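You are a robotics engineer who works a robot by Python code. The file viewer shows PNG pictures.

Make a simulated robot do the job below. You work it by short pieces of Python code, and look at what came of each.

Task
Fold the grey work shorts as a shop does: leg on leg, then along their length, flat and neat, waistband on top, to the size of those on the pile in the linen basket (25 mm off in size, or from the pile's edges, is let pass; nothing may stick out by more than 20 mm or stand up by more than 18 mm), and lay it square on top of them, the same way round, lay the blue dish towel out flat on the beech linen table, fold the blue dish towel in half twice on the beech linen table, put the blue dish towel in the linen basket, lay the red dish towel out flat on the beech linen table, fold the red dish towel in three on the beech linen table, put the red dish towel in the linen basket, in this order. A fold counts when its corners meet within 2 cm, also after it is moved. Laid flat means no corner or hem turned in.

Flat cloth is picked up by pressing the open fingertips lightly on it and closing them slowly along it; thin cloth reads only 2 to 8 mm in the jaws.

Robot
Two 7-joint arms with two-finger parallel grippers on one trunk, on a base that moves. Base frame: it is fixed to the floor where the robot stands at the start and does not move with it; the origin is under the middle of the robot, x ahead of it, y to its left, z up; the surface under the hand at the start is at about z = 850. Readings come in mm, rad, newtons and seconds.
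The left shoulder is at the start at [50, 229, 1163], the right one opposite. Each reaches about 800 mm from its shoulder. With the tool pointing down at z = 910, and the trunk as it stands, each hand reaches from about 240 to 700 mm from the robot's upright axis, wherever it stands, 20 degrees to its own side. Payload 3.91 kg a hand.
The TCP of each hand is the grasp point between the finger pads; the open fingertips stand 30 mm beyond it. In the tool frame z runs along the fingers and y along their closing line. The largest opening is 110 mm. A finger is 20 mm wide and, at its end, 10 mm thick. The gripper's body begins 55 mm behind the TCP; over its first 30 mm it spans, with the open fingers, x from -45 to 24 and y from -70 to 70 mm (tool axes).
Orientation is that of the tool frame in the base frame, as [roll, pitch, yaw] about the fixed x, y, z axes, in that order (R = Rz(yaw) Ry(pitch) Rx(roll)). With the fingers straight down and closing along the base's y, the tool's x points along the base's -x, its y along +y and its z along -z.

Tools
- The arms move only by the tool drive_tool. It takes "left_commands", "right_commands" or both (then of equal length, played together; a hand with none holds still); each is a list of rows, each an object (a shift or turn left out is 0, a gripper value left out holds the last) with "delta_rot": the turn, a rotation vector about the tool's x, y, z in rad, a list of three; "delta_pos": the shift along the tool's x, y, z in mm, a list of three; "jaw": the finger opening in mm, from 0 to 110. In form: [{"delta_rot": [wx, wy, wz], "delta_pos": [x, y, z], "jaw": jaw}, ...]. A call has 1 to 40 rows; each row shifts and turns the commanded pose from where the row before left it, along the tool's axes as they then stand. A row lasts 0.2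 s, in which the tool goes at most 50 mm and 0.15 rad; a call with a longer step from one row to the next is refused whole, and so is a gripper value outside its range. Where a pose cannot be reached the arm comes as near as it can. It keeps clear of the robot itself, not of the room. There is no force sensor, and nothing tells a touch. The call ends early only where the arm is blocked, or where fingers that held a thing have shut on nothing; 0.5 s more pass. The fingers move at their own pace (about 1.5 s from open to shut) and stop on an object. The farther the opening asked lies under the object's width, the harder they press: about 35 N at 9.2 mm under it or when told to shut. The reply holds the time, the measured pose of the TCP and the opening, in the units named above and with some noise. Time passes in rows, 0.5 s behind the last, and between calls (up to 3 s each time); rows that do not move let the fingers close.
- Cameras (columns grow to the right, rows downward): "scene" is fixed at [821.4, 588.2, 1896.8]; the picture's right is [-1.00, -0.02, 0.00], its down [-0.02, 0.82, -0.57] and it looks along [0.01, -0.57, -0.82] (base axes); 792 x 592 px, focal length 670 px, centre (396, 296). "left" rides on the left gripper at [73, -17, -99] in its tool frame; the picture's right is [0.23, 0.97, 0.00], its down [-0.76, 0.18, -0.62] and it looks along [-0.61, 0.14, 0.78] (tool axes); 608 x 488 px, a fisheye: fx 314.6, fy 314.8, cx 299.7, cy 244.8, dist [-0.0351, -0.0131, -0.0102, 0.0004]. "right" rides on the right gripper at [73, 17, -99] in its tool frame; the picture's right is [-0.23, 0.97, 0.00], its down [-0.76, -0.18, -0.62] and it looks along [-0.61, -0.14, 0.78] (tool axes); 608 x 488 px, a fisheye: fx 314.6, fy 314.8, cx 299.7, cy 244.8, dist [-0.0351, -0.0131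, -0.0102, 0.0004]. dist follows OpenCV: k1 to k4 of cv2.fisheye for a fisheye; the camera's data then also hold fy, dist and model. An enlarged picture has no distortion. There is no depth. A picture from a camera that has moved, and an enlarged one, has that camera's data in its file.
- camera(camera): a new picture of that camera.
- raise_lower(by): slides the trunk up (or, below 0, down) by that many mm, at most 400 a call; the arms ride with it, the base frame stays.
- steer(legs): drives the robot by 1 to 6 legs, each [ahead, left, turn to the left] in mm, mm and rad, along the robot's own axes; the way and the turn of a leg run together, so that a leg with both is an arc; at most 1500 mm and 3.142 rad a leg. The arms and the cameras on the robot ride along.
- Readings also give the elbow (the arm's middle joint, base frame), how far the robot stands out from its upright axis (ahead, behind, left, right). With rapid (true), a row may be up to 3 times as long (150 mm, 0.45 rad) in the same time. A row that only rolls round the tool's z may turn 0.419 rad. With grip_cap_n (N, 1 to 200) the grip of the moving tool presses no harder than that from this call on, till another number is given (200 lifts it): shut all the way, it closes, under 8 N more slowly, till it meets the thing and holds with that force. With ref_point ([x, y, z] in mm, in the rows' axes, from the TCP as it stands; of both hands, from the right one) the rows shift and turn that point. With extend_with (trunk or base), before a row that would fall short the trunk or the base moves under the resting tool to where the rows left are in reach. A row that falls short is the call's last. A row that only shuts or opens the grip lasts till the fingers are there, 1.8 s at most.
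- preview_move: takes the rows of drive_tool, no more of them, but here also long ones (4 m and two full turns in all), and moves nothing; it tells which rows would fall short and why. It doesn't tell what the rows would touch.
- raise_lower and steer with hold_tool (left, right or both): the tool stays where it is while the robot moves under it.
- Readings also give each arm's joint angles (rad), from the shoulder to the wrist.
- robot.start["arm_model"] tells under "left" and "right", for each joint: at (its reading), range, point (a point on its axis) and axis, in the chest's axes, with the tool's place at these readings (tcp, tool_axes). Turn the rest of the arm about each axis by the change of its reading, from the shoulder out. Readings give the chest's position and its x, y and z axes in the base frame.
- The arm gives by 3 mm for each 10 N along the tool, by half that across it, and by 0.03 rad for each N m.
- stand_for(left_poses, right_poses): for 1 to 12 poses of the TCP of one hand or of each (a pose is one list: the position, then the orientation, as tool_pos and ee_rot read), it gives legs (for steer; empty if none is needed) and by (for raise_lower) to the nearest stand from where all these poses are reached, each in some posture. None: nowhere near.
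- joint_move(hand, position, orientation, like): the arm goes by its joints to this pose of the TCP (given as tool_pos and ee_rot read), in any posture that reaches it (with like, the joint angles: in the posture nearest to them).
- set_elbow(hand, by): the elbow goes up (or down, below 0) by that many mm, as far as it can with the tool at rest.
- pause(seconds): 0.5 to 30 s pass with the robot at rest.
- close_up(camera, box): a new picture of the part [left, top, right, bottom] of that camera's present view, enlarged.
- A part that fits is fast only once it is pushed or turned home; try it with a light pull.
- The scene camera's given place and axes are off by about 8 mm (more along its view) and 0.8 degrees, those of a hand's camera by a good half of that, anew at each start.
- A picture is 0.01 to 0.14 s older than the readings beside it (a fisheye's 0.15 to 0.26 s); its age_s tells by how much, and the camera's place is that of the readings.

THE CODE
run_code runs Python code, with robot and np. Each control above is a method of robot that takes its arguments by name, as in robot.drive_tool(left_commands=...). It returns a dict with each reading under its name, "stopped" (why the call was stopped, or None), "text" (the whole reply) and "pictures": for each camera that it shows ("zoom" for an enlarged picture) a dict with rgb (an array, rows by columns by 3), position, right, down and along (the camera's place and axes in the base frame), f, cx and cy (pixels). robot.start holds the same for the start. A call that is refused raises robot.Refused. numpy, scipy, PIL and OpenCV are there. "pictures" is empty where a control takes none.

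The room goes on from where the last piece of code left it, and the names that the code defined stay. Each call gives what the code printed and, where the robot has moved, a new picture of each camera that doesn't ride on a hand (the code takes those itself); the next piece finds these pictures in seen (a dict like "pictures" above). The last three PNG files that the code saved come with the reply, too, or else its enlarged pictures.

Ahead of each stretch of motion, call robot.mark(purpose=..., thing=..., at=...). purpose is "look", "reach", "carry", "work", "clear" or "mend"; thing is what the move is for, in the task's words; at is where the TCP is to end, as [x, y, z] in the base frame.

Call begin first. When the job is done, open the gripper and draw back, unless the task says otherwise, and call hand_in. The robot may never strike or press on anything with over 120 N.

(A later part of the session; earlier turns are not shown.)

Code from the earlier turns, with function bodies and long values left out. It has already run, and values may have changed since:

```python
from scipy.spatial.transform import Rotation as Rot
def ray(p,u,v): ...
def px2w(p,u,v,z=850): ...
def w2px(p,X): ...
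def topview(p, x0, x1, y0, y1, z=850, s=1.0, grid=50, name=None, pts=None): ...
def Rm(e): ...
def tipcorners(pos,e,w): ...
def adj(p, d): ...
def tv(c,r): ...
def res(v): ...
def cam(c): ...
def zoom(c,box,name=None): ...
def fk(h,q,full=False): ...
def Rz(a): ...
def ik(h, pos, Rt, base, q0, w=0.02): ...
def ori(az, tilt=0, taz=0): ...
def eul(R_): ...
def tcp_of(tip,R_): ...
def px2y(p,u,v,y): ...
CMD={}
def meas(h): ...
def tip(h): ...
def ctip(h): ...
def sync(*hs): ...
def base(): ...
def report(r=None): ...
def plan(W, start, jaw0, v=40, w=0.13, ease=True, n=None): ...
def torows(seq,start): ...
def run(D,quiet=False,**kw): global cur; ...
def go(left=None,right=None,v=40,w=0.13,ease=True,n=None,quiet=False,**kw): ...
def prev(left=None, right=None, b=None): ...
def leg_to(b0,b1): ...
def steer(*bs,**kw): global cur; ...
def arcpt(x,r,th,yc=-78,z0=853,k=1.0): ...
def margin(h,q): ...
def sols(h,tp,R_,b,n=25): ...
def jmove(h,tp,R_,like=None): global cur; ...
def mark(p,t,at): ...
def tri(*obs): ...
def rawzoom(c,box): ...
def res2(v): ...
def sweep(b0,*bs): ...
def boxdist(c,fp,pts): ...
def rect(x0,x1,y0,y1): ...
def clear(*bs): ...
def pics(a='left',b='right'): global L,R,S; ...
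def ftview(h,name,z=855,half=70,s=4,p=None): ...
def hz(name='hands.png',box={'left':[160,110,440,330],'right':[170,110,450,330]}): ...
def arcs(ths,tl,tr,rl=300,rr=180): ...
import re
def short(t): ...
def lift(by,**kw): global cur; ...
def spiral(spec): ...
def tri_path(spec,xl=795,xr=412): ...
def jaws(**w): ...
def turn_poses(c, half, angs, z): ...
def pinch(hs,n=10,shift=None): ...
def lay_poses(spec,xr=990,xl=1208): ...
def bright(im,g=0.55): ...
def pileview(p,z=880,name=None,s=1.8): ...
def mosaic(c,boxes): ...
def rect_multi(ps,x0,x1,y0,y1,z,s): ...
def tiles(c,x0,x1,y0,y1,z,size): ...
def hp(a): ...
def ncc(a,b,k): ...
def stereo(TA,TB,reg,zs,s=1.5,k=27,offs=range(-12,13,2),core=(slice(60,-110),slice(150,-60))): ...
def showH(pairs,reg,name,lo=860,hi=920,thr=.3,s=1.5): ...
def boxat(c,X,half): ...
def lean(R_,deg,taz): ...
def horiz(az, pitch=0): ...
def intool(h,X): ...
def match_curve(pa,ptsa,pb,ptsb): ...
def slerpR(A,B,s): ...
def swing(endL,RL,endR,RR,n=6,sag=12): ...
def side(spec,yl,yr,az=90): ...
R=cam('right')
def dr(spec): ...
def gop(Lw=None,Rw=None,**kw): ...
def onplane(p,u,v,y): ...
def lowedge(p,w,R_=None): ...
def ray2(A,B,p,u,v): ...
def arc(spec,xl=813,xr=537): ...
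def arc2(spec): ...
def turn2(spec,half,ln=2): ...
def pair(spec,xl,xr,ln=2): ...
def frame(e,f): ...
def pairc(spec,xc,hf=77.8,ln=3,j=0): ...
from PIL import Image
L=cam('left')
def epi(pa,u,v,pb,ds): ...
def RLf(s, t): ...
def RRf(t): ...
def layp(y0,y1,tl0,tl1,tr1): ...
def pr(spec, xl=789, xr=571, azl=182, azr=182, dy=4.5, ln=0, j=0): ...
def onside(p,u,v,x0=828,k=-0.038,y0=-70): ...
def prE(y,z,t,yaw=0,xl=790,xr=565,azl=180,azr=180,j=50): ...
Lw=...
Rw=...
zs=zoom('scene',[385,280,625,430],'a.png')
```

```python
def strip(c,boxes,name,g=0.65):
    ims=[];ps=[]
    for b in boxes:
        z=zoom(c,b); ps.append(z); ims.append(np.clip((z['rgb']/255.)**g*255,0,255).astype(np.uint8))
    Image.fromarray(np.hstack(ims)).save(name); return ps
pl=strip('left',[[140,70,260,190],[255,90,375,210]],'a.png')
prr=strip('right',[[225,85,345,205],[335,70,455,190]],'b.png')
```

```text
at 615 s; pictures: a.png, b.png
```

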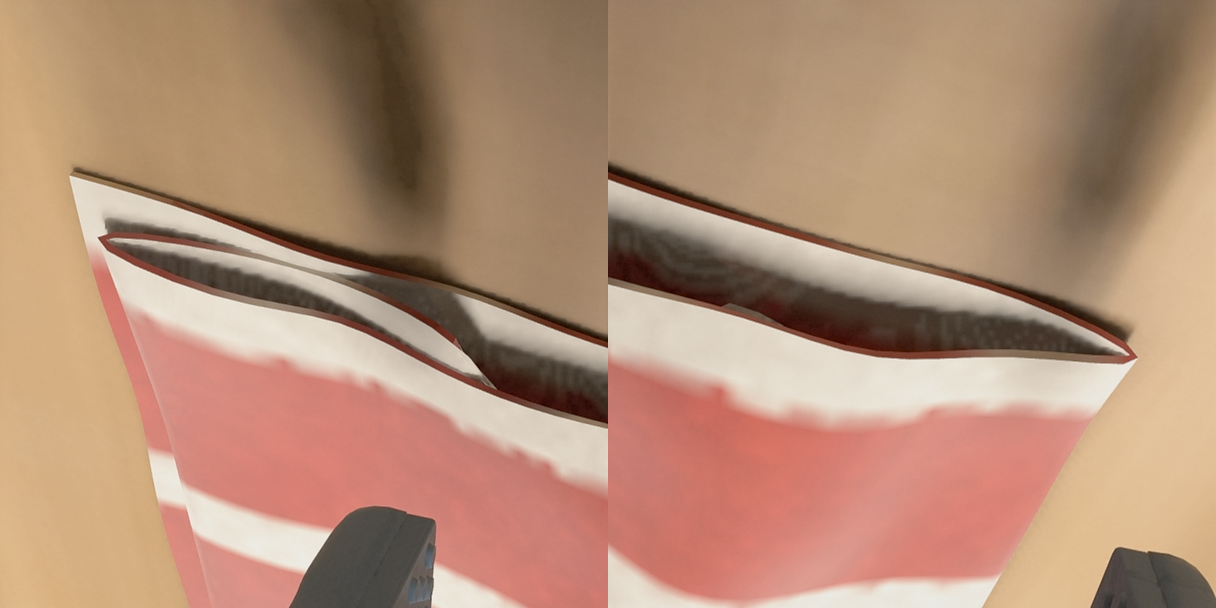

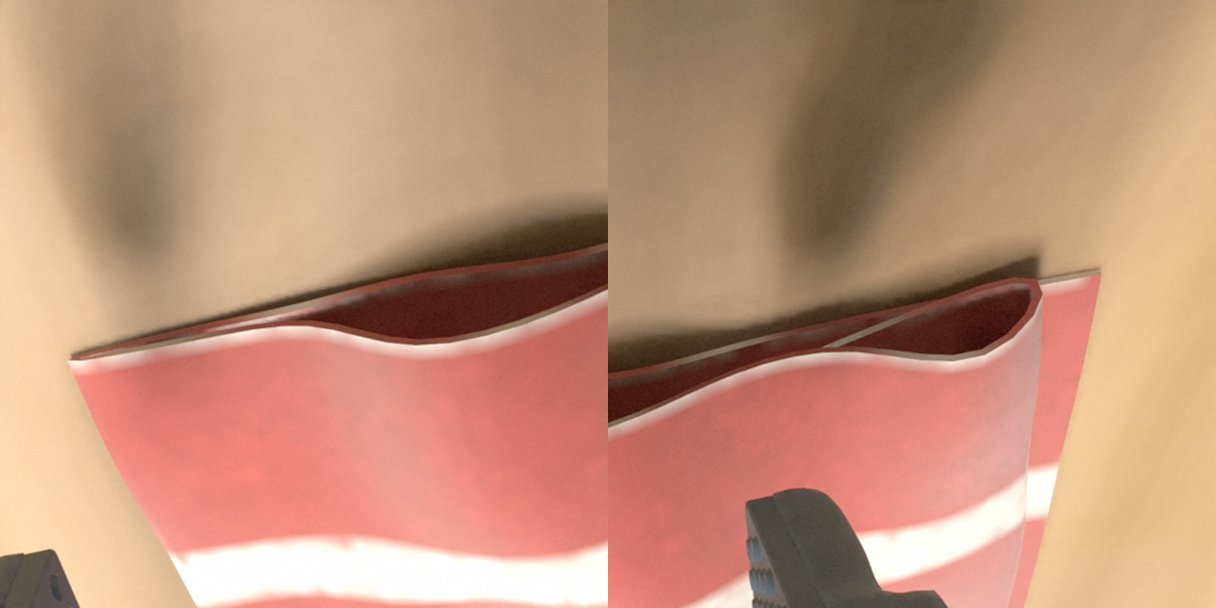

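```python
mark('look','red dish towel',[490,-35,912])
ok=gop(None,[([520,-35,893],lean(ori(5),52,5),66)],v=25,w=0.14)
R=cam('right'); Image.fromarray(R['rgb']).save('a.png'); print(np.array(R['position']).round(0))
prr=strip('right',[boxat('right',[542,-48,858],62),boxat('right',[536,18,858],62)],'b.png',g=0.55)
```

```text
left tip [827.8 -23.2 903.1] err [-0.2  1.8  1.1] rot 0.2 w 65.8 q [1.206, 0.579, -1.098, 1.23, -1.656, 1.52, 2.238]
right tip [520.7 -35.8 894.1] err [ 0.7 -0.8  1.1] rot 0.3 w 67.2 q [1.44, 0.539, -1.845, 0.829, -0.452, 1.229, 1.414]
base [ 666.9  548.3  -90.7 1163.7] t 616.4 stopped None
[374. -33. 916.]
at 616 s; pictures: scene, a.png, b.png
```

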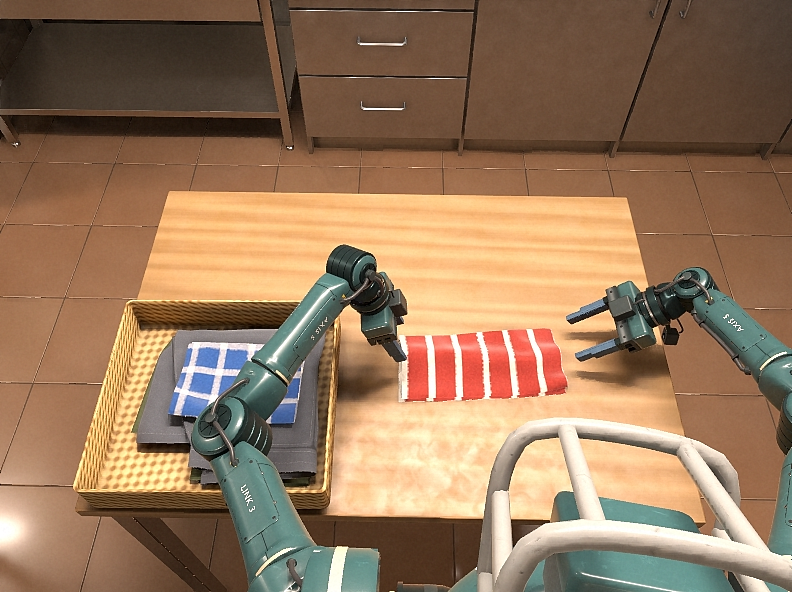

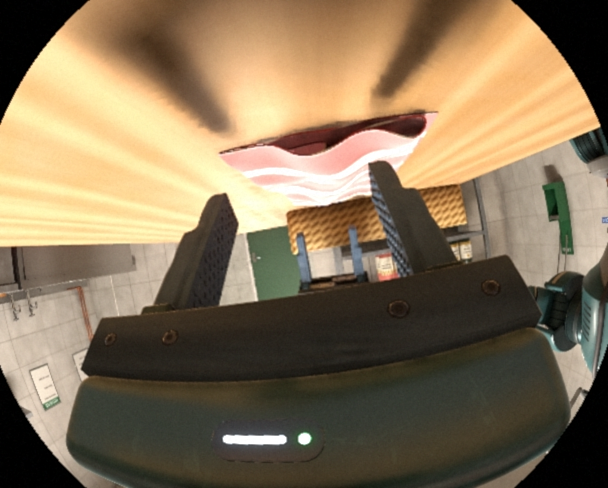

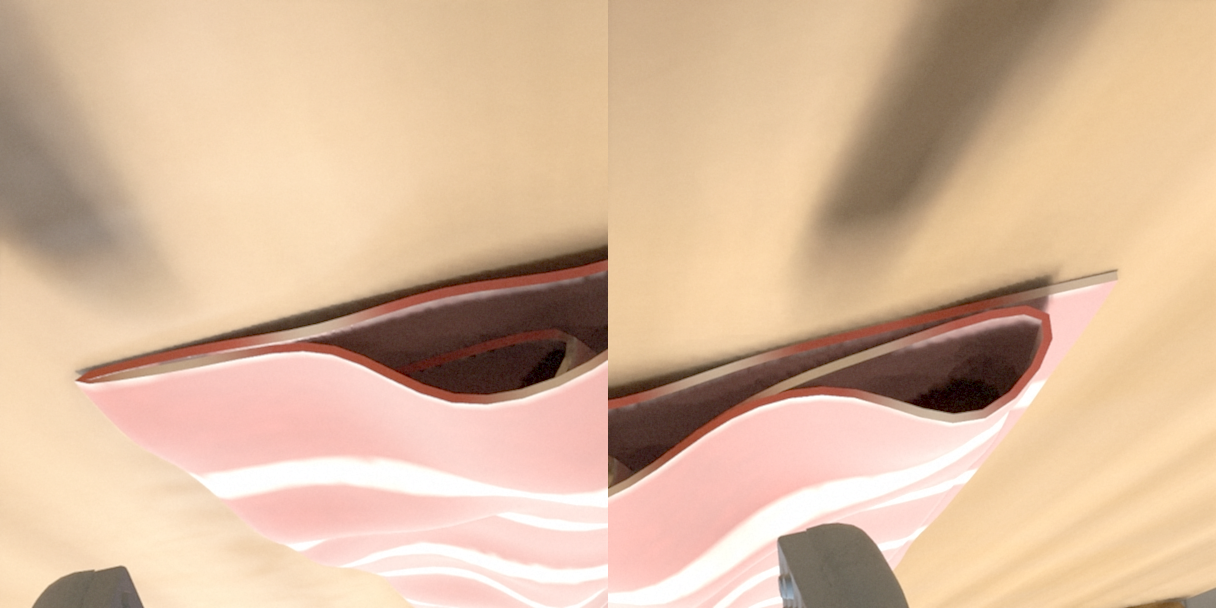

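```python
p0_,p1_=prr
for nm,(u,v) in dict(wrap=(76,381),b1=(300,335),b2=(460,288),b3=(605,266)).items(): print(nm,px2w(p0_,u,v,853).round(0))
print('hem',px2w(p1_,1118-608,275,853).round(0))
for nm,(u,v) in dict(f1=(402,372),f2=(480,345),f3=(555,333),f4=(575,345)).items(): print(nm,[px2w(p0_,u,v,z).round(0).tolist() for z in (855,858,861)])
z2=strip('right',[boxat('right',[556,-30,858],38)],'a.png',g=0.45)
```

```text
wrap [556. -83. 853.]
b1 [555. -52. 853.]
b2 [550. -30. 853.]
b3 [552. -11. 853.]
hem [541.  54. 853.]
f1 [[573.0, -40.0, 855.0], [563.0, -40.0, 858.0], [553.0, -40.0, 861.0]]
f2 [[568.0, -29.0, 855.0], [558.0, -29.0, 858.0], [549.0, -29.0, 861.0]]
f3 [[569.0, -18.0, 855.0], [559.0, -19.0, 858.0], [550.0, -19.0, 861.0]]
f4 [[576.0, -15.0, 855.0], [566.0, -16.0, 858.0], [556.0, -17.0, 861.0]]
at 616 s; pictures: a.png
```

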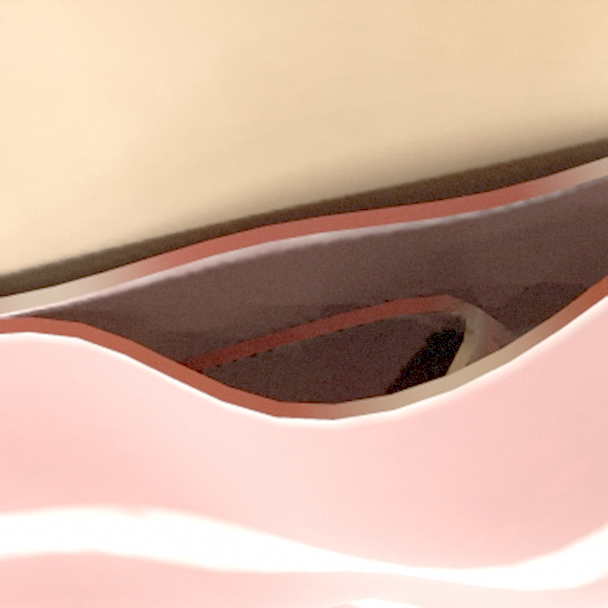

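```python
mark('mend','red dish towel',[780,46,883])
AL,AR=182.5,5
def RLt(t,az=None): return lean(ori(AL if az is None else az),t,-90+(AL if az is None else az)-180)
def RRt(t,az=None): return lean(ori(AR if az is None else az),t,-90+(AR if az is None else az))
ok=gop([([805,15,900],slerpR(CMD['left'][1],RLt(4.2),.6),58),([780,45,882],RLt(4.2),54)],[([555,5,905],slerpR(CMD['right'][1],RRt(4.2),.6),58),([582,34,882],RRt(4.2),54)],v=25,w=0.14)
pics()
Image.fromarray(np.hstack([ftview('left',None,z=854,half=70,s=4.3,p=L),ftview('right',None,z=854,half=70,s=4.3,p=R)])).save('c.png')
```

```text
left tip [780.   46.4 883.3] err [-0.   1.4  1.3] rot 0.1 w 53.6 q [1.243, 0.52, -1.311, 1.606, -1.915, 1.635, 2.655]
right tip [582.8  33.  882.9] err [ 0.8 -1.   0.9] rot 0.1 w 54.1 q [1.902, 0.241, -2.272, 1.477, -1.196, 0.979, 2.499]
base [ 666.9  548.3  -90.7 1163.7] t 618.7 stopped None
at 619 s; pictures: scene, hands.png, c.png
```

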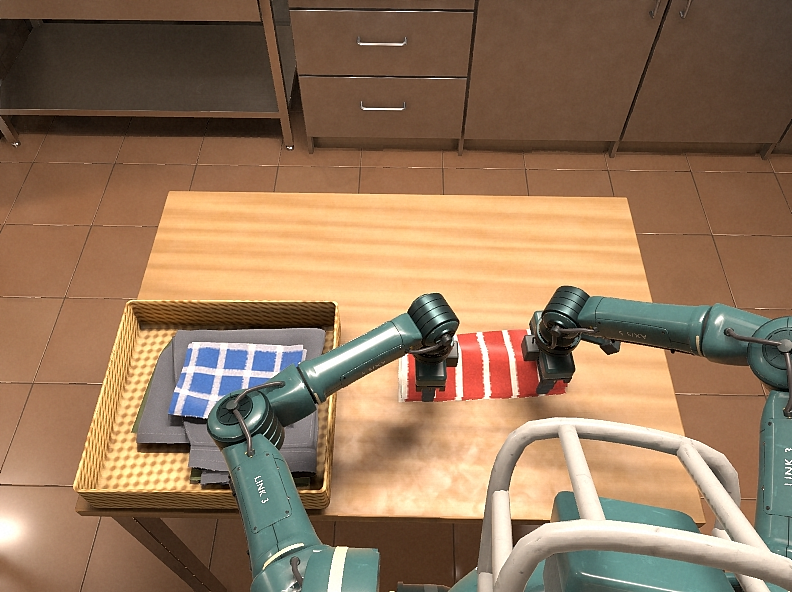

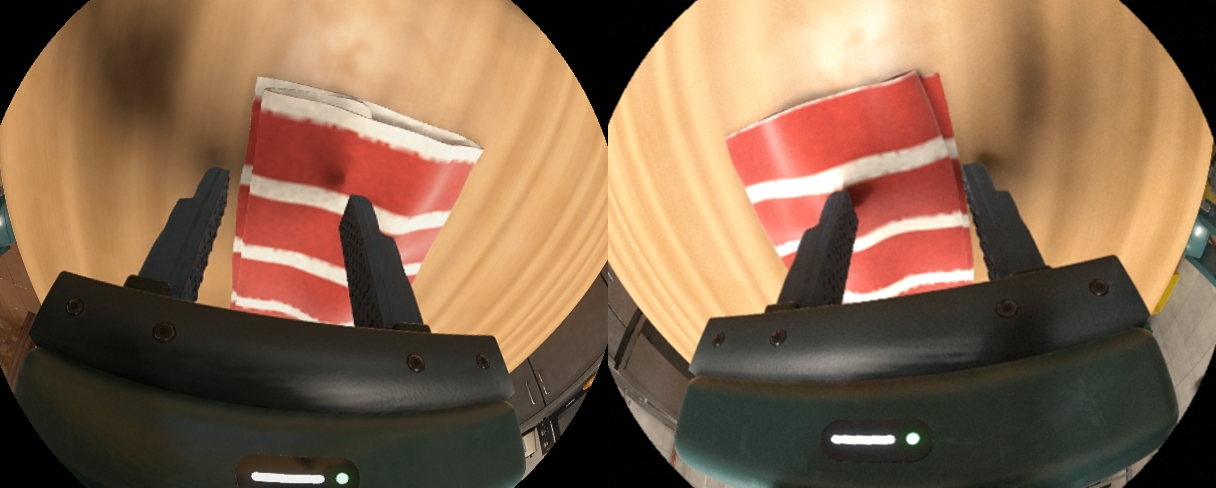

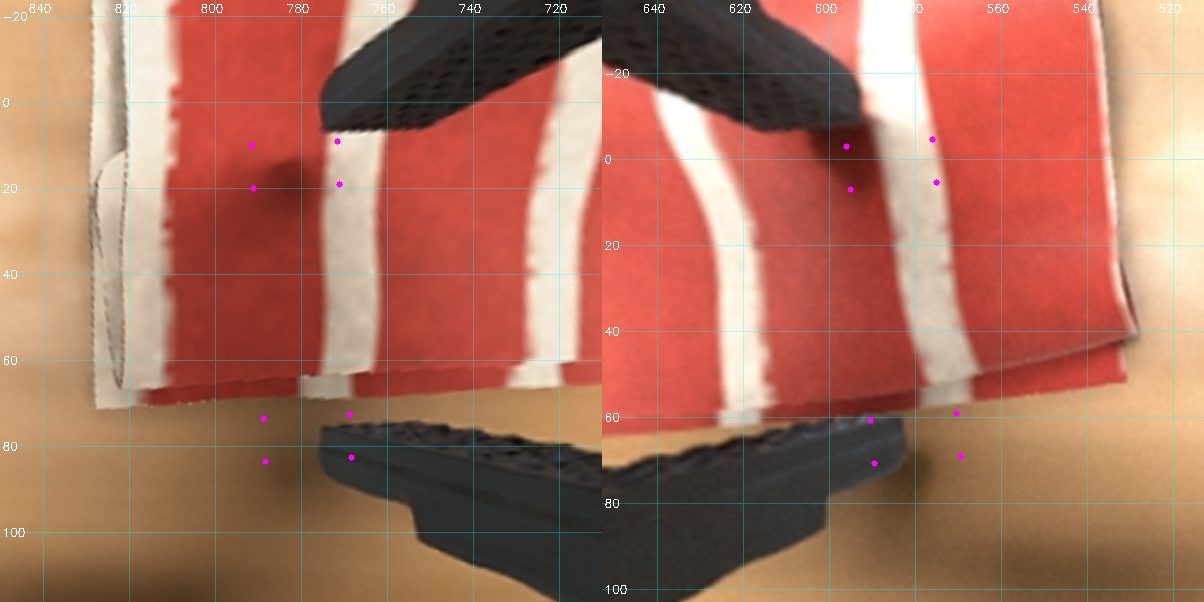

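```python
ok=gop([([780,39,866],RLt(3.8),50),([780,38.6,850.5],RLt(3.8),50)],[([582,30,866],RRt(3.8),50),([582,30,850.5],RRt(3.8),50)],v=14)
def tilterr(h):
    Rm=meas(h)[1]; return np.degrees(Rot.from_matrix(Rm@CMD[h][1].T).as_rotvec()).round(2)
print(tilterr('left'),tilterr('right'),'(+x: fingers turn toward me)')
pics()
Image.fromarray(np.hstack([ftview('left',None,z=855,half=70,s=4.3,p=L),ftview('right',None,z=855,half=70,s=4.3,p=R)])).save('c.png')
```

```text
left tip [780.   40.2 855.5] err [-0.   1.6  5. ] rot 0.2 w 49.7 q [1.204, 0.499, -1.332, 1.539, -1.944, 1.585, 2.62]
right tip [583.2  29.1 855.7] err [ 1.2 -0.9  5.2] rot 0.3 w 50.1 q [1.819, 0.232, -2.257, 1.419, -1.239, 0.972, 2.489]
base [ 666.9  549.2  -90.7 1163.4] t 620.0 stopped None
[ 0.21  0.01 -0.09] [ 0.12 -0.22  0.02] (+x: fingers turn toward me)
at 620 s; pictures: scene, hands.png, c.png
```

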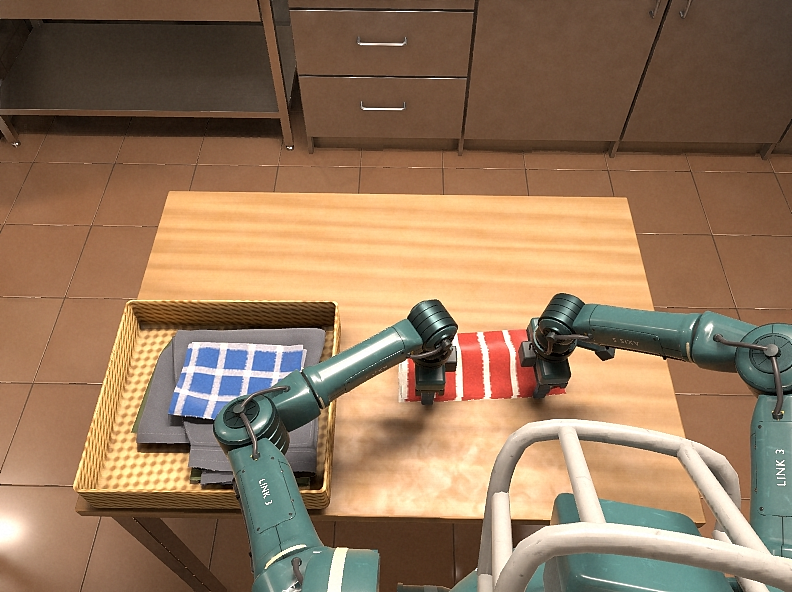

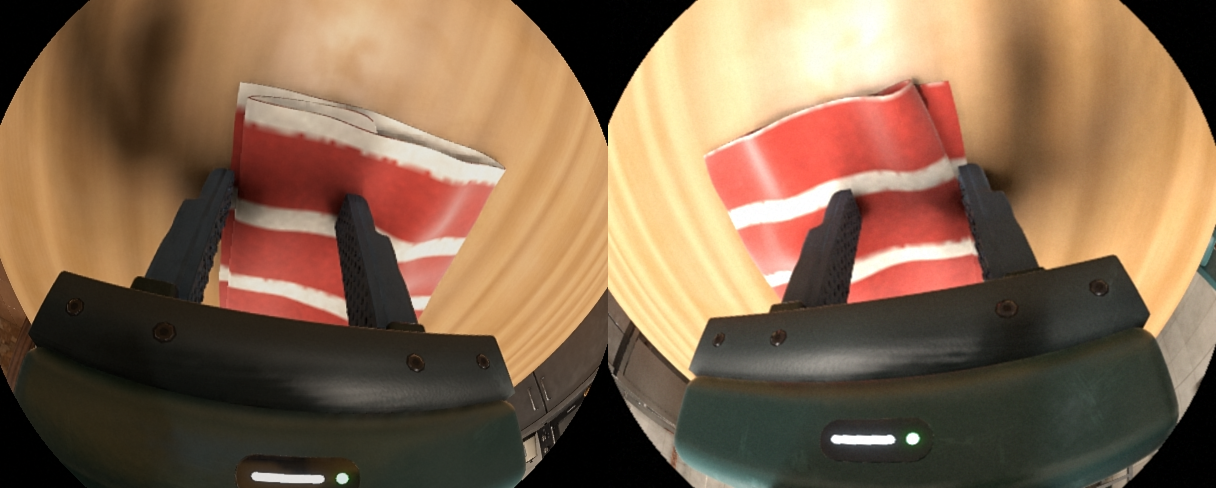

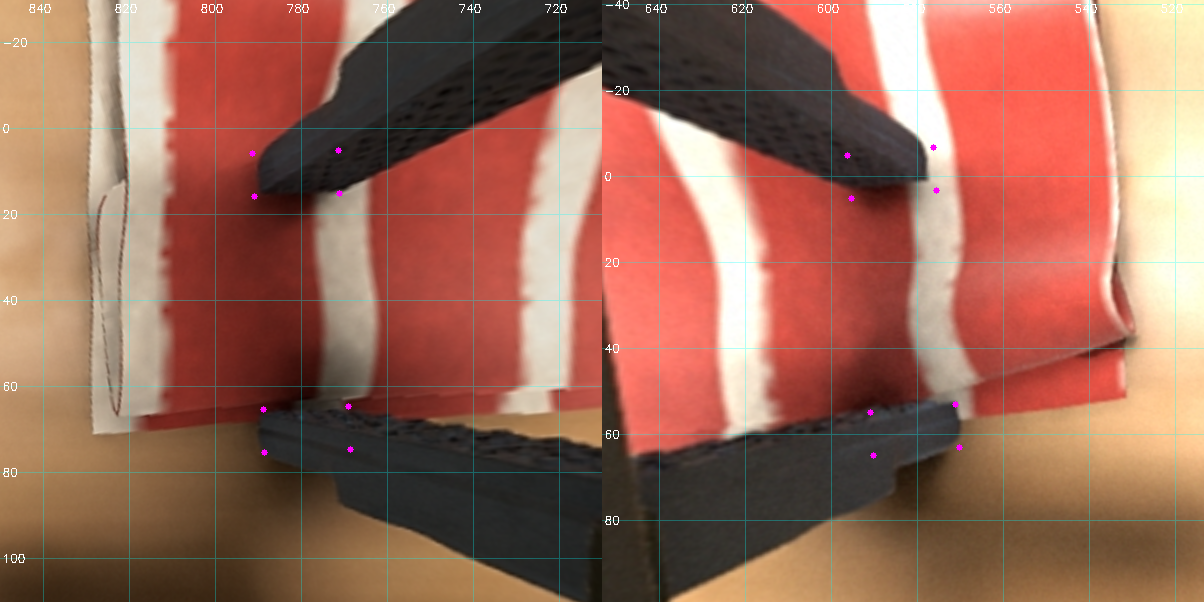

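```python
D={}; n=10
for h,Rf,az in (('left',RLt,AL-180),('right',RRt,AR)):
    p=ctip(h); D[h]=[]; dn=np.array([-np.sin(np.radians(az)),np.cos(np.radians(az)),0])
    for i in range(1,n+1):
        w_=50*(1-i/n); t=min(np.degrees(np.arctan(3.5/(w_+3))),12,3.8+1.6*i); R_=Rf(t)
        D[h].append((tcp_of(p-dn*min(50-w_,45)/2,R_),R_,w_))
    q=p-dn*22.5
    for dz in (0,3,6.5,6.5): D[h].append((tcp_of(q+[0,0,dz],R_),R_,0.))
run(D)
pics()
zs=zoom('scene',[385,280,625,430],'a.png')
Image.fromarray(np.hstack([zoom('left',[220,50,440,230])['rgb'],zoom('right',[170,50,390,230])['rgb']])).save('b.png')
```

```text
left tip [778.5  17.1 862.9] err [-2.5  0.9  5.9] rot 0.8 w 2.8 q [1.21, 0.518, -1.344, 1.595, -2.072, 1.508, 2.66]
right tip [585.6   7.2 860.2] err [ 1.6 -0.4  3.2] rot 0.6 w 2.5 q [1.822, 0.257, -2.243, 1.473, -1.433, 0.894, 2.621]
base [ 666.8  548.8  -90.7 1163.2] t 628.0 stopped None
at 628 s; pictures: scene, hands.png, a.png, b.png
```

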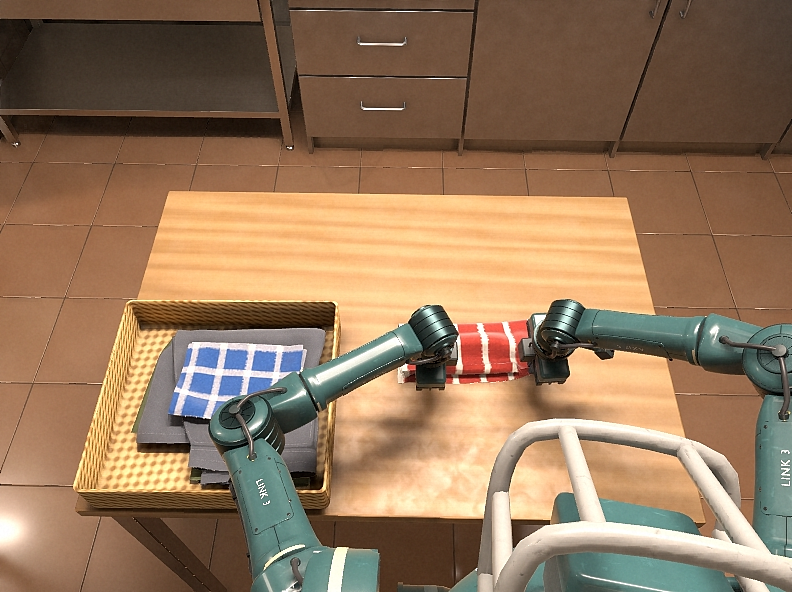

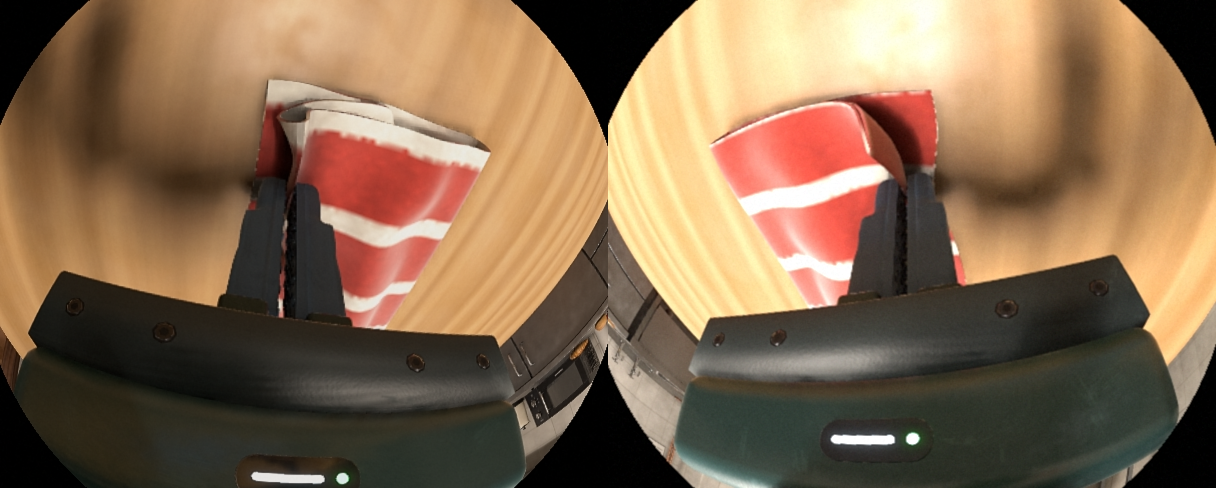

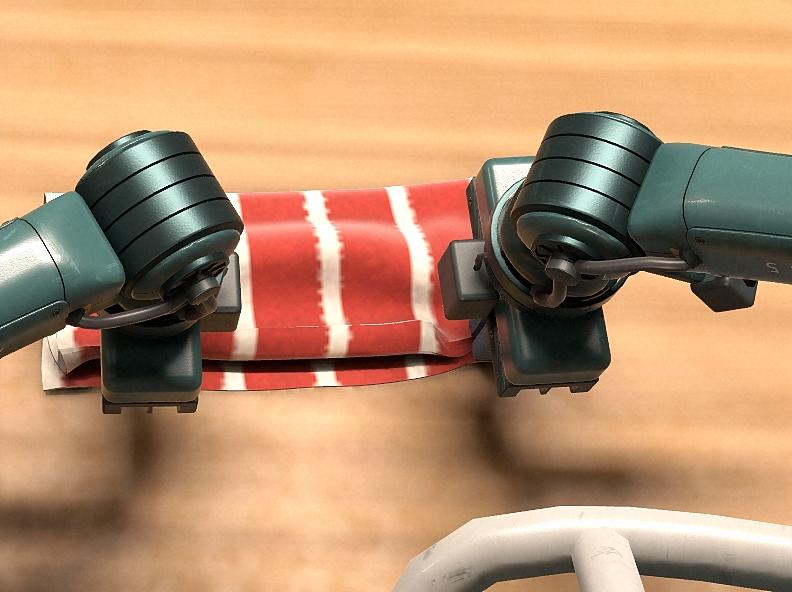

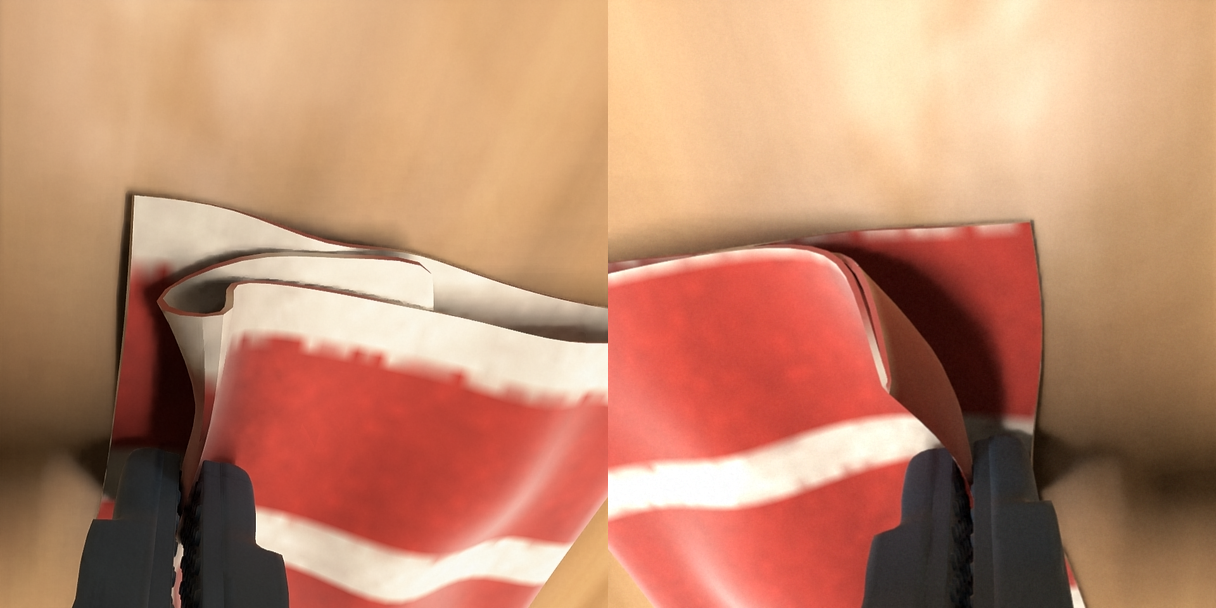

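```python
def poseE(y,z,t,yl,yr,xl=778,xr=585,j=50):
    # yl, yr: inward yaw of each hand
    return ([xl,y,z],Rz(-yl)@lean(ori(180),t,-90),j),([xr,y,z],Rz(yr)@lean(ori(0),t,-90),j)
for by,bz in ((690,1163),(690,1100),(690,1230),(720,1163)):
    for yaw in (0,12,22):
        for t in (35,42):
            P=[poseE(200,960,10,yaw/2,yaw/2),poseE(265,880,t,yaw,yaw),poseE(245,846,t,yaw,yaw),poseE(285,858,t,yaw,yaw)]
            r=short(prev([p[0] for p in P],[p[1] for p in P],b=[680,by,-90,bz]))
            print(by,bz,yaw,t,re.sub(r' \(1 is at the shoulder\)| hand would fall short','',r)[:200])
```

```text
690 1163 0 35 every row is in reach
690 1163 0 42 left: row 3, 4 (row 3: joint 5, 7 at its end; short by 30.0 mm and 0.017 rad | right: row 3, 4 (row 3: joint 5, 7 at its end; short by 30.0 mm and 0.017 rad
690 1163 12 35 every row is in reach
690 1163 12 42 every row is in reach
690 1163 22 35 every row is in reach
690 1163 22 42 every row is in reach
690 1100 0 35 every row is in reach
690 1100 0 42 every row is in reach
690 1100 12 35 every row is in reach
690 1100 12 42 every row is in reach
690 1100 22 35 every row is in reach
690 1100 22 42 every row is in reach
690 1230 0 35 left: row 4 (row 4: joint 5, 7 at its end; short by 32.0 mm and 0.017 rad | right: row 4 (row 4: joint 5, 7 at its end; short by 32.0 mm and 0.017 rad
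690 1230 0 42 left: row 2, 3, 4 (row 2: joint 5, 7 at its end; short by 17.0 mm and 0.087 rad | right: row 2, 3, 4 (row 2: joint 5, 7 at its end; short by 17.0 mm and 0.087 rad
690 1230 12 35 every row is in reach
690 1230 12 42 left: row 2, 3, 4 (row 2: joint 5, 7 at its end; short by 8.0 mm and 0.035 rad | right: row 2, 3, 4 (row 2: joint 5, 7 at its end; short by 8.0 mm and 0.035 rad
690 1230 22 35 every row is in reach
690 1230 22 42 left: row 2, 3, 4 (row 2: joint 5 at its end; short by 5.0 mm and 0.017 rad | right: row 2, 3, 4 (row 2: joint 5, 7 at its end; short by 5.0 mm and 0.017 rad
720 1163 0 35 every row is in reach
720 1163 0 42 left: row 4 (row 4: joint 5, 7 at its end; short by 22.0 mm and 0.017 rad | right: row 4 (row 4: joint 5, 7 at its end; short by 22.0 mm and 0.017 rad
720 1163 12 35 every row is in reach
720 1163 12 42 every row is in reach
720 1163 22 35 every row is in reach
720 1163 22 42 every row is in reach
at 628 s; pictures: scene
```

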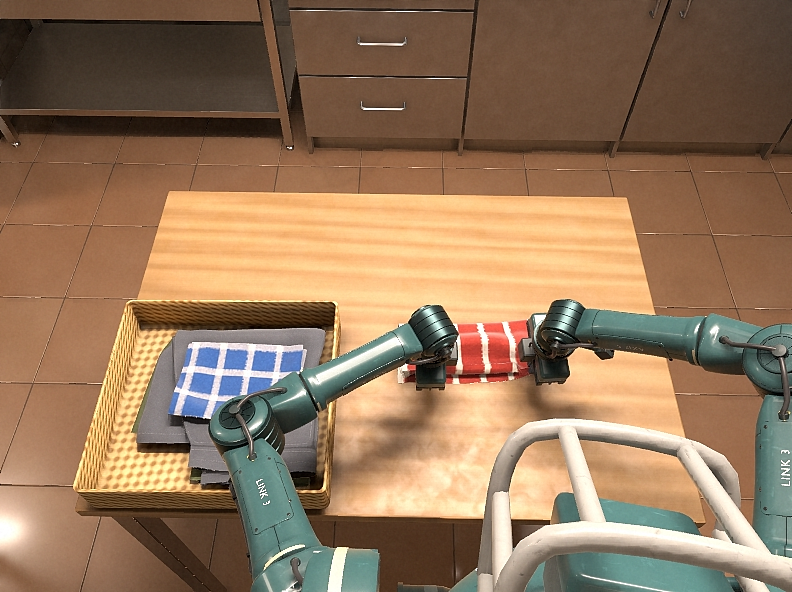

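```python
mark('mend','red dish towel',[781,60,1160])
sp=[(5,885,10,1),(-18,935,6,.8),(-22,985,3,.55),(5,1055,0,.25),(60,1135,0,0)]
Lw=[([781,y+4.5*k-1*(1-k),z],RLt(t,180+2.5*k),0) for y,z,t,k in sp]
Rw=[([584-0.5*(1-k),y-4.5*k+2*(1-k),z],RRt(t,5*k),0) for y,z,t,k in sp]
ok=gop(Lw,Rw,v=26)
pics()
zs=zoom('scene',[385,270,625,420],'a.png')
Image.fromarray(np.hstack([zoom('left',[220,40,390,210])['rgb'],zoom('right',[210,40,380,210])['rgb']])).save('b.png')
```

```text
left tip [ 780.6   60.7 1135.9] err [-0.4  1.7  0.9] rot 0.4 w 2.3 q [1.986, 0.471, -1.569, 1.415, -1.223, 1.81, 2.574]
right tip [ 583.6   62.  1136.1] err [0.1 0.  1.1] rot 0.4 w 2.1 q [2.231, 0.312, -1.953, 1.349, -0.929, 1.578, 2.471]
base [ 666.5  548.1  -90.7 1162.7] t 631.4 stopped None
at 633 s; pictures: scene, hands.png, a.png, b.png
```

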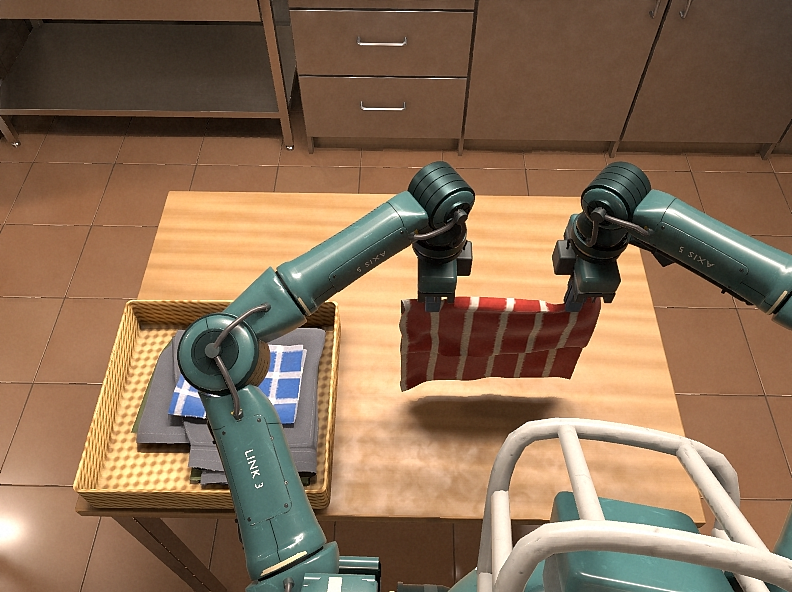

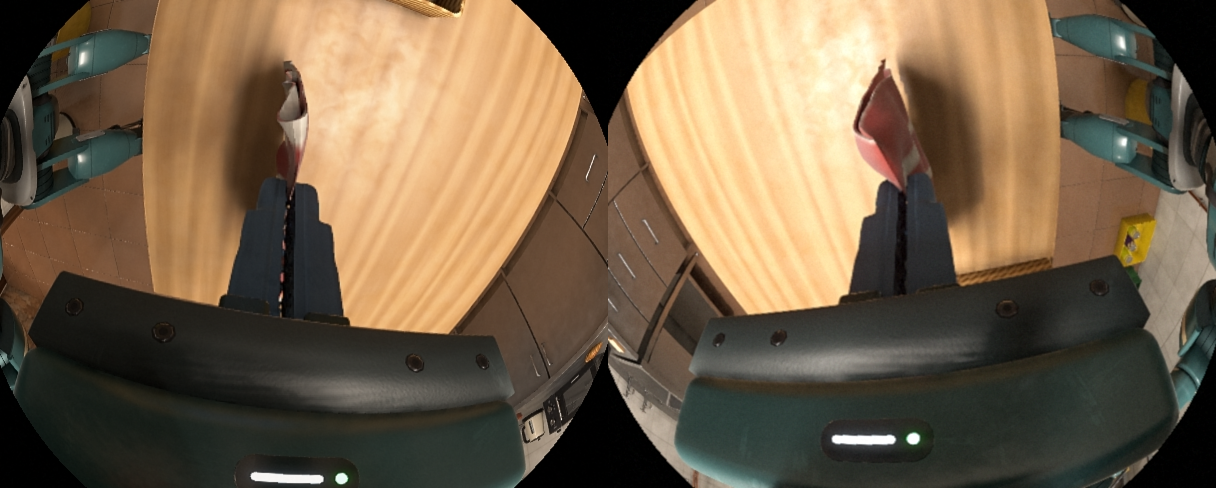

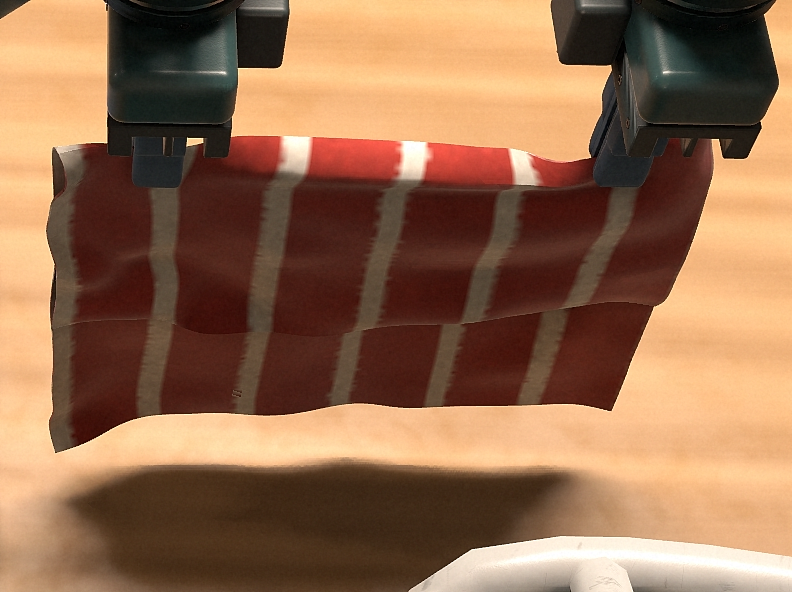

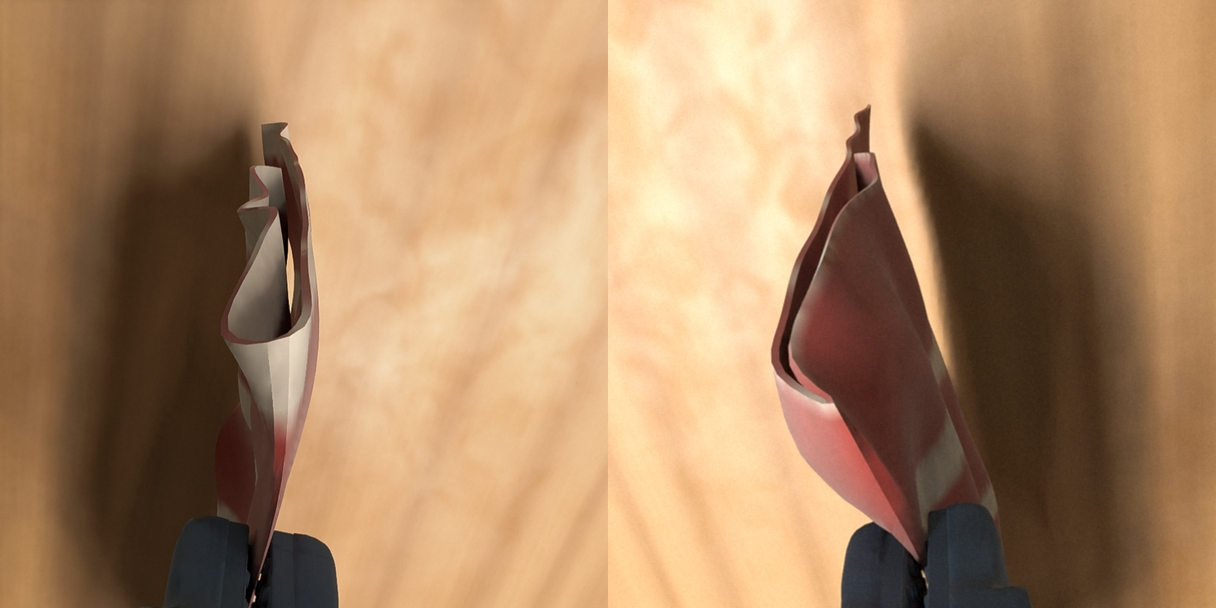

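```python
S=cam('scene')
zsl=zoom('scene',[385,290,465,400]); zsr=zoom('scene',[535,285,615,395])
zl=zoom('left',[255,50,335,130]); zr=zoom('right',[230,50,310,140])
Image.fromarray(np.hstack([bright(zsl['rgb'],0.6) if False else np.clip((zsl['rgb']/255.)**0.6*255,0,255).astype(np.uint8),np.clip((zsr['rgb']/255.)**0.6*255,0,255).astype(np.uint8)])).save('a.png')
Image.fromarray(np.hstack([np.clip((z['rgb']/255.)**0.6*255,0,255).astype(np.uint8) for z in (zl,zr)])).save('b.png')
```

```text
at 633 s; pictures: a.png, b.png
```

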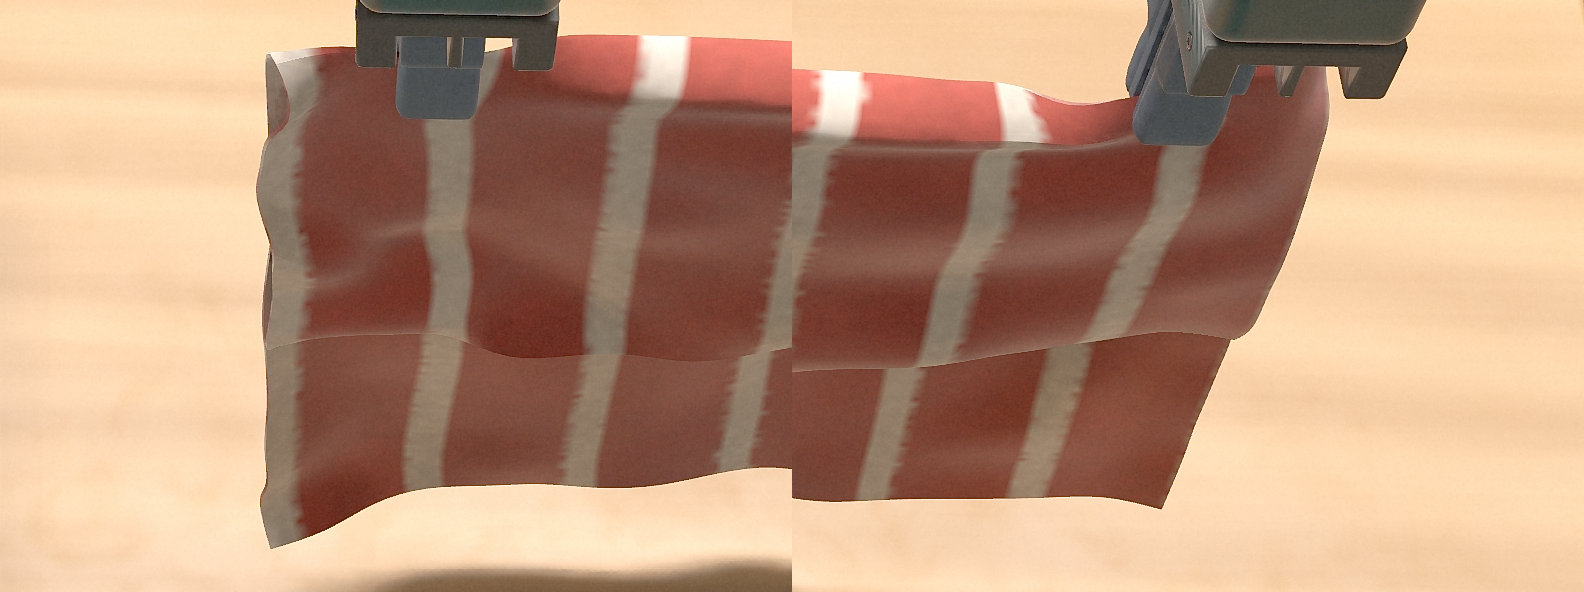

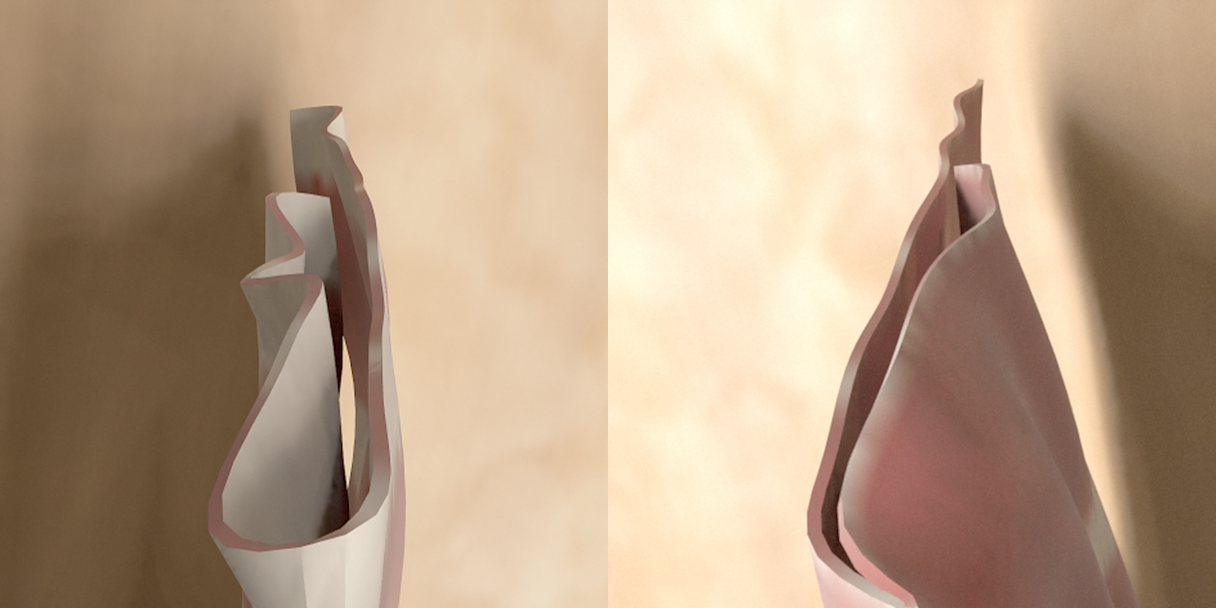

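```python
print('hem L',tri((zsl,272,548),(zl,290,110)),'flap L',tri((zsl,267,348),(zl,272,195)))
print('hem R',tri((zsr,370,508),(zr,375,80)),'flap R',tri((zsr,448,338),(zr,380,167)))
print('top L',tri((zsl,268,55),(zl,300,545)))
def zaty(p,u,v,y):
    d=ray(p,u,v);o=np.array(p['position']); return (o+d*(y-o[1])/d[1]).round(0)
print('tipL',zaty(zsl,437,119,60+11),'tipR',zaty(zsr,385,145,58+11))
print('flap',zaty(zsl,445,335,62),zaty(zsl,600,354,66),zaty(zsr,135,366,66),zaty(zsr,310,340,62))
print('hem',zaty(zsl,425,488,58),zaty(zsl,582,486,58),zaty(zsr,85,500,56),zaty(zsr,235,497,56))
```

```text
hem L (array([819.9,  71.6, 893.6]), array([1.2, 1.2])) flap L (array([ 822. ,   71.7, 1017. ]), array([1.1, 1.1]))
hem R (array([535. ,  50.4, 904.7]), array([1.5, 1.5])) flap R (array([ 537.6,   56.6, 1017.9]), array([1.4, 1.4]))
top L (array([ 822.4,   66.1, 1153.9]), array([0.9, 0.9]))
tipL [ 778.   71. 1134.] tipR [ 584.   69. 1136.]
flap [ 770.   62. 1010.] [ 725.   66. 1007.] [ 629.   66. 1018.] [ 581.   62. 1027.]
hem [771.  58. 909.] [723.  58. 912.] [628.  56. 919.] [582.  56. 923.]
at 633 s; pictures: none, as the robot has not moved
```

```python
def pq(spec,xl=781,xr=583.5,dy=-2,yaw=0):
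    # (y,z,forward tilt[,jaw]); cameras outward
    Lw=[];Rw=[]
    for q in spec:
        y,z,t=q[:3]; j=q[3] if len(q)>3 else 0
        Lw.append(([xl,y+dy/2,z],Rz(-yaw)@lean(ori(180),t,-90),j)); Rw.append(([xr,y-dy/2,z],Rz(yaw)@lean(ori(0),t,-90),j))
    return Lw,Rw
C1=[(265,1120,0),(288,1075,0),(285,1040,0),(240,1030,0),(190,990,0),(140,940,0),(90,892,0),(52,866,0)]
C2=[(200,900,10),(262,885,33),(245,846,36),(276,858,36),(305,985,5),(250,985,-5),(180,925,-15),(140,870,-22),(105,856,0),(150,856,0)]
for by in (665,680):
    print(by,short(prev(*pq(C1),b=[667,by,-90.5])),'||',short(prev(*pq(C1[:1]+C2),b=[667,by,-90.5])))
print(clear((667,680,-90.5)))
```

```text
665 every row is in reach || left hand would fall short: row 6 (row 6: joint 6, 7 at its end (1 is at the shoulder); short by 23.0 mm and 0.087 rad | right hand would fall short: row 6 (row 6: joint 6, 7 at its end (1 is at the shoulder); short by 46.0 mm and 0.192 rad
680 every row is in reach || right hand would fall short: row 6 (row 6: joint 6, 7 at its end (1 is at the shoulder); short by 12.0 mm and 0.052 rad
[113, 170, 78]
at 633 s; pictures: scene
```

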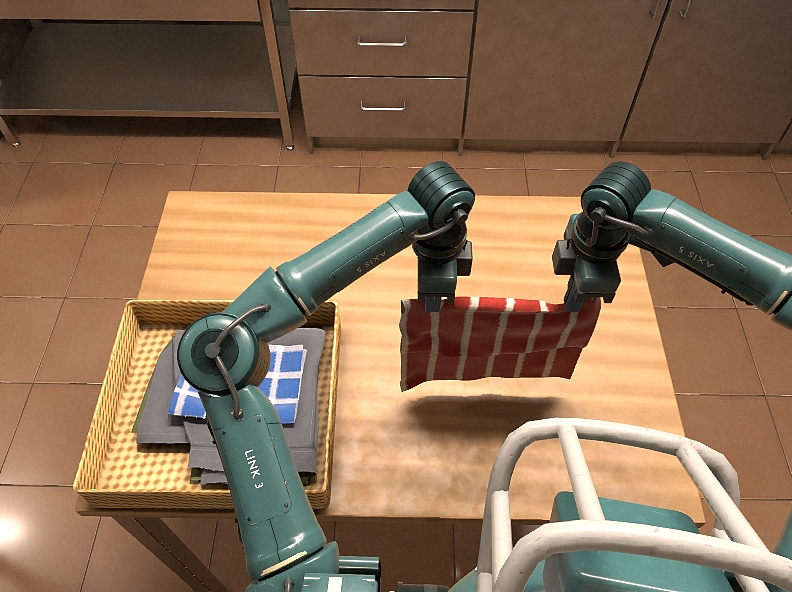

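```python
mark('mend','red dish towel',[781,52,896])
steer((667,682,-90.5))
print(ctip('left'),ctip('right'))
ok=gop(*pq(C1[:3]),v=26)
pics()
print('edge',px2w(L,*w2px(L,[830,268,850]),850).round(0))
Image.fromarray(np.hstack([topview(L,700,900,200,340,z=850,s=3,grid=20),topview(R,470,670,200,340,z=850,s=3,grid=20)])).save('a.png')
```

```text
left tip [ 783.4  193.9 1136.1] err [0. 0. 0.] rot 0.0 w 2.3 q [1.986, 0.471, -1.567, 1.415, -1.223, 1.812, 2.574]
right tip [ 586.4  194.2 1136.1] err [0. 0. 0.] rot 0.0 w 2.1 q [2.229, 0.311, -1.953, 1.349, -0.93, 1.578, 2.471]
base [ 667.4  680.9  -90.5 1163. ] t 634.4 stopped None
[550.0, 300.0, 410.0, 380.0]
[ 783.409  193.907 1136.1  ] [ 586.45   194.219 1136.1  ]
left tip [ 780.9  283.8 1039.7] err [-0.1 -0.2 -0.3] rot 0.2 w 2.3 q [1.993, 0.641, -1.749, 1.95, -1.23, 1.52, 2.85]
right tip [ 583.2  286.  1039.8] err [-0.3 -0.  -0.2] rot 0.4 w 2.1 q [2.229, 0.461, -2.021, 1.901, -1.042, 1.29, 2.793]
base [ 667.2  680.6  -90.5 1163.6] t 636.9 stopped None
edge [830. 268. 850.]
at 637 s; pictures: scene, hands.png, a.png
```

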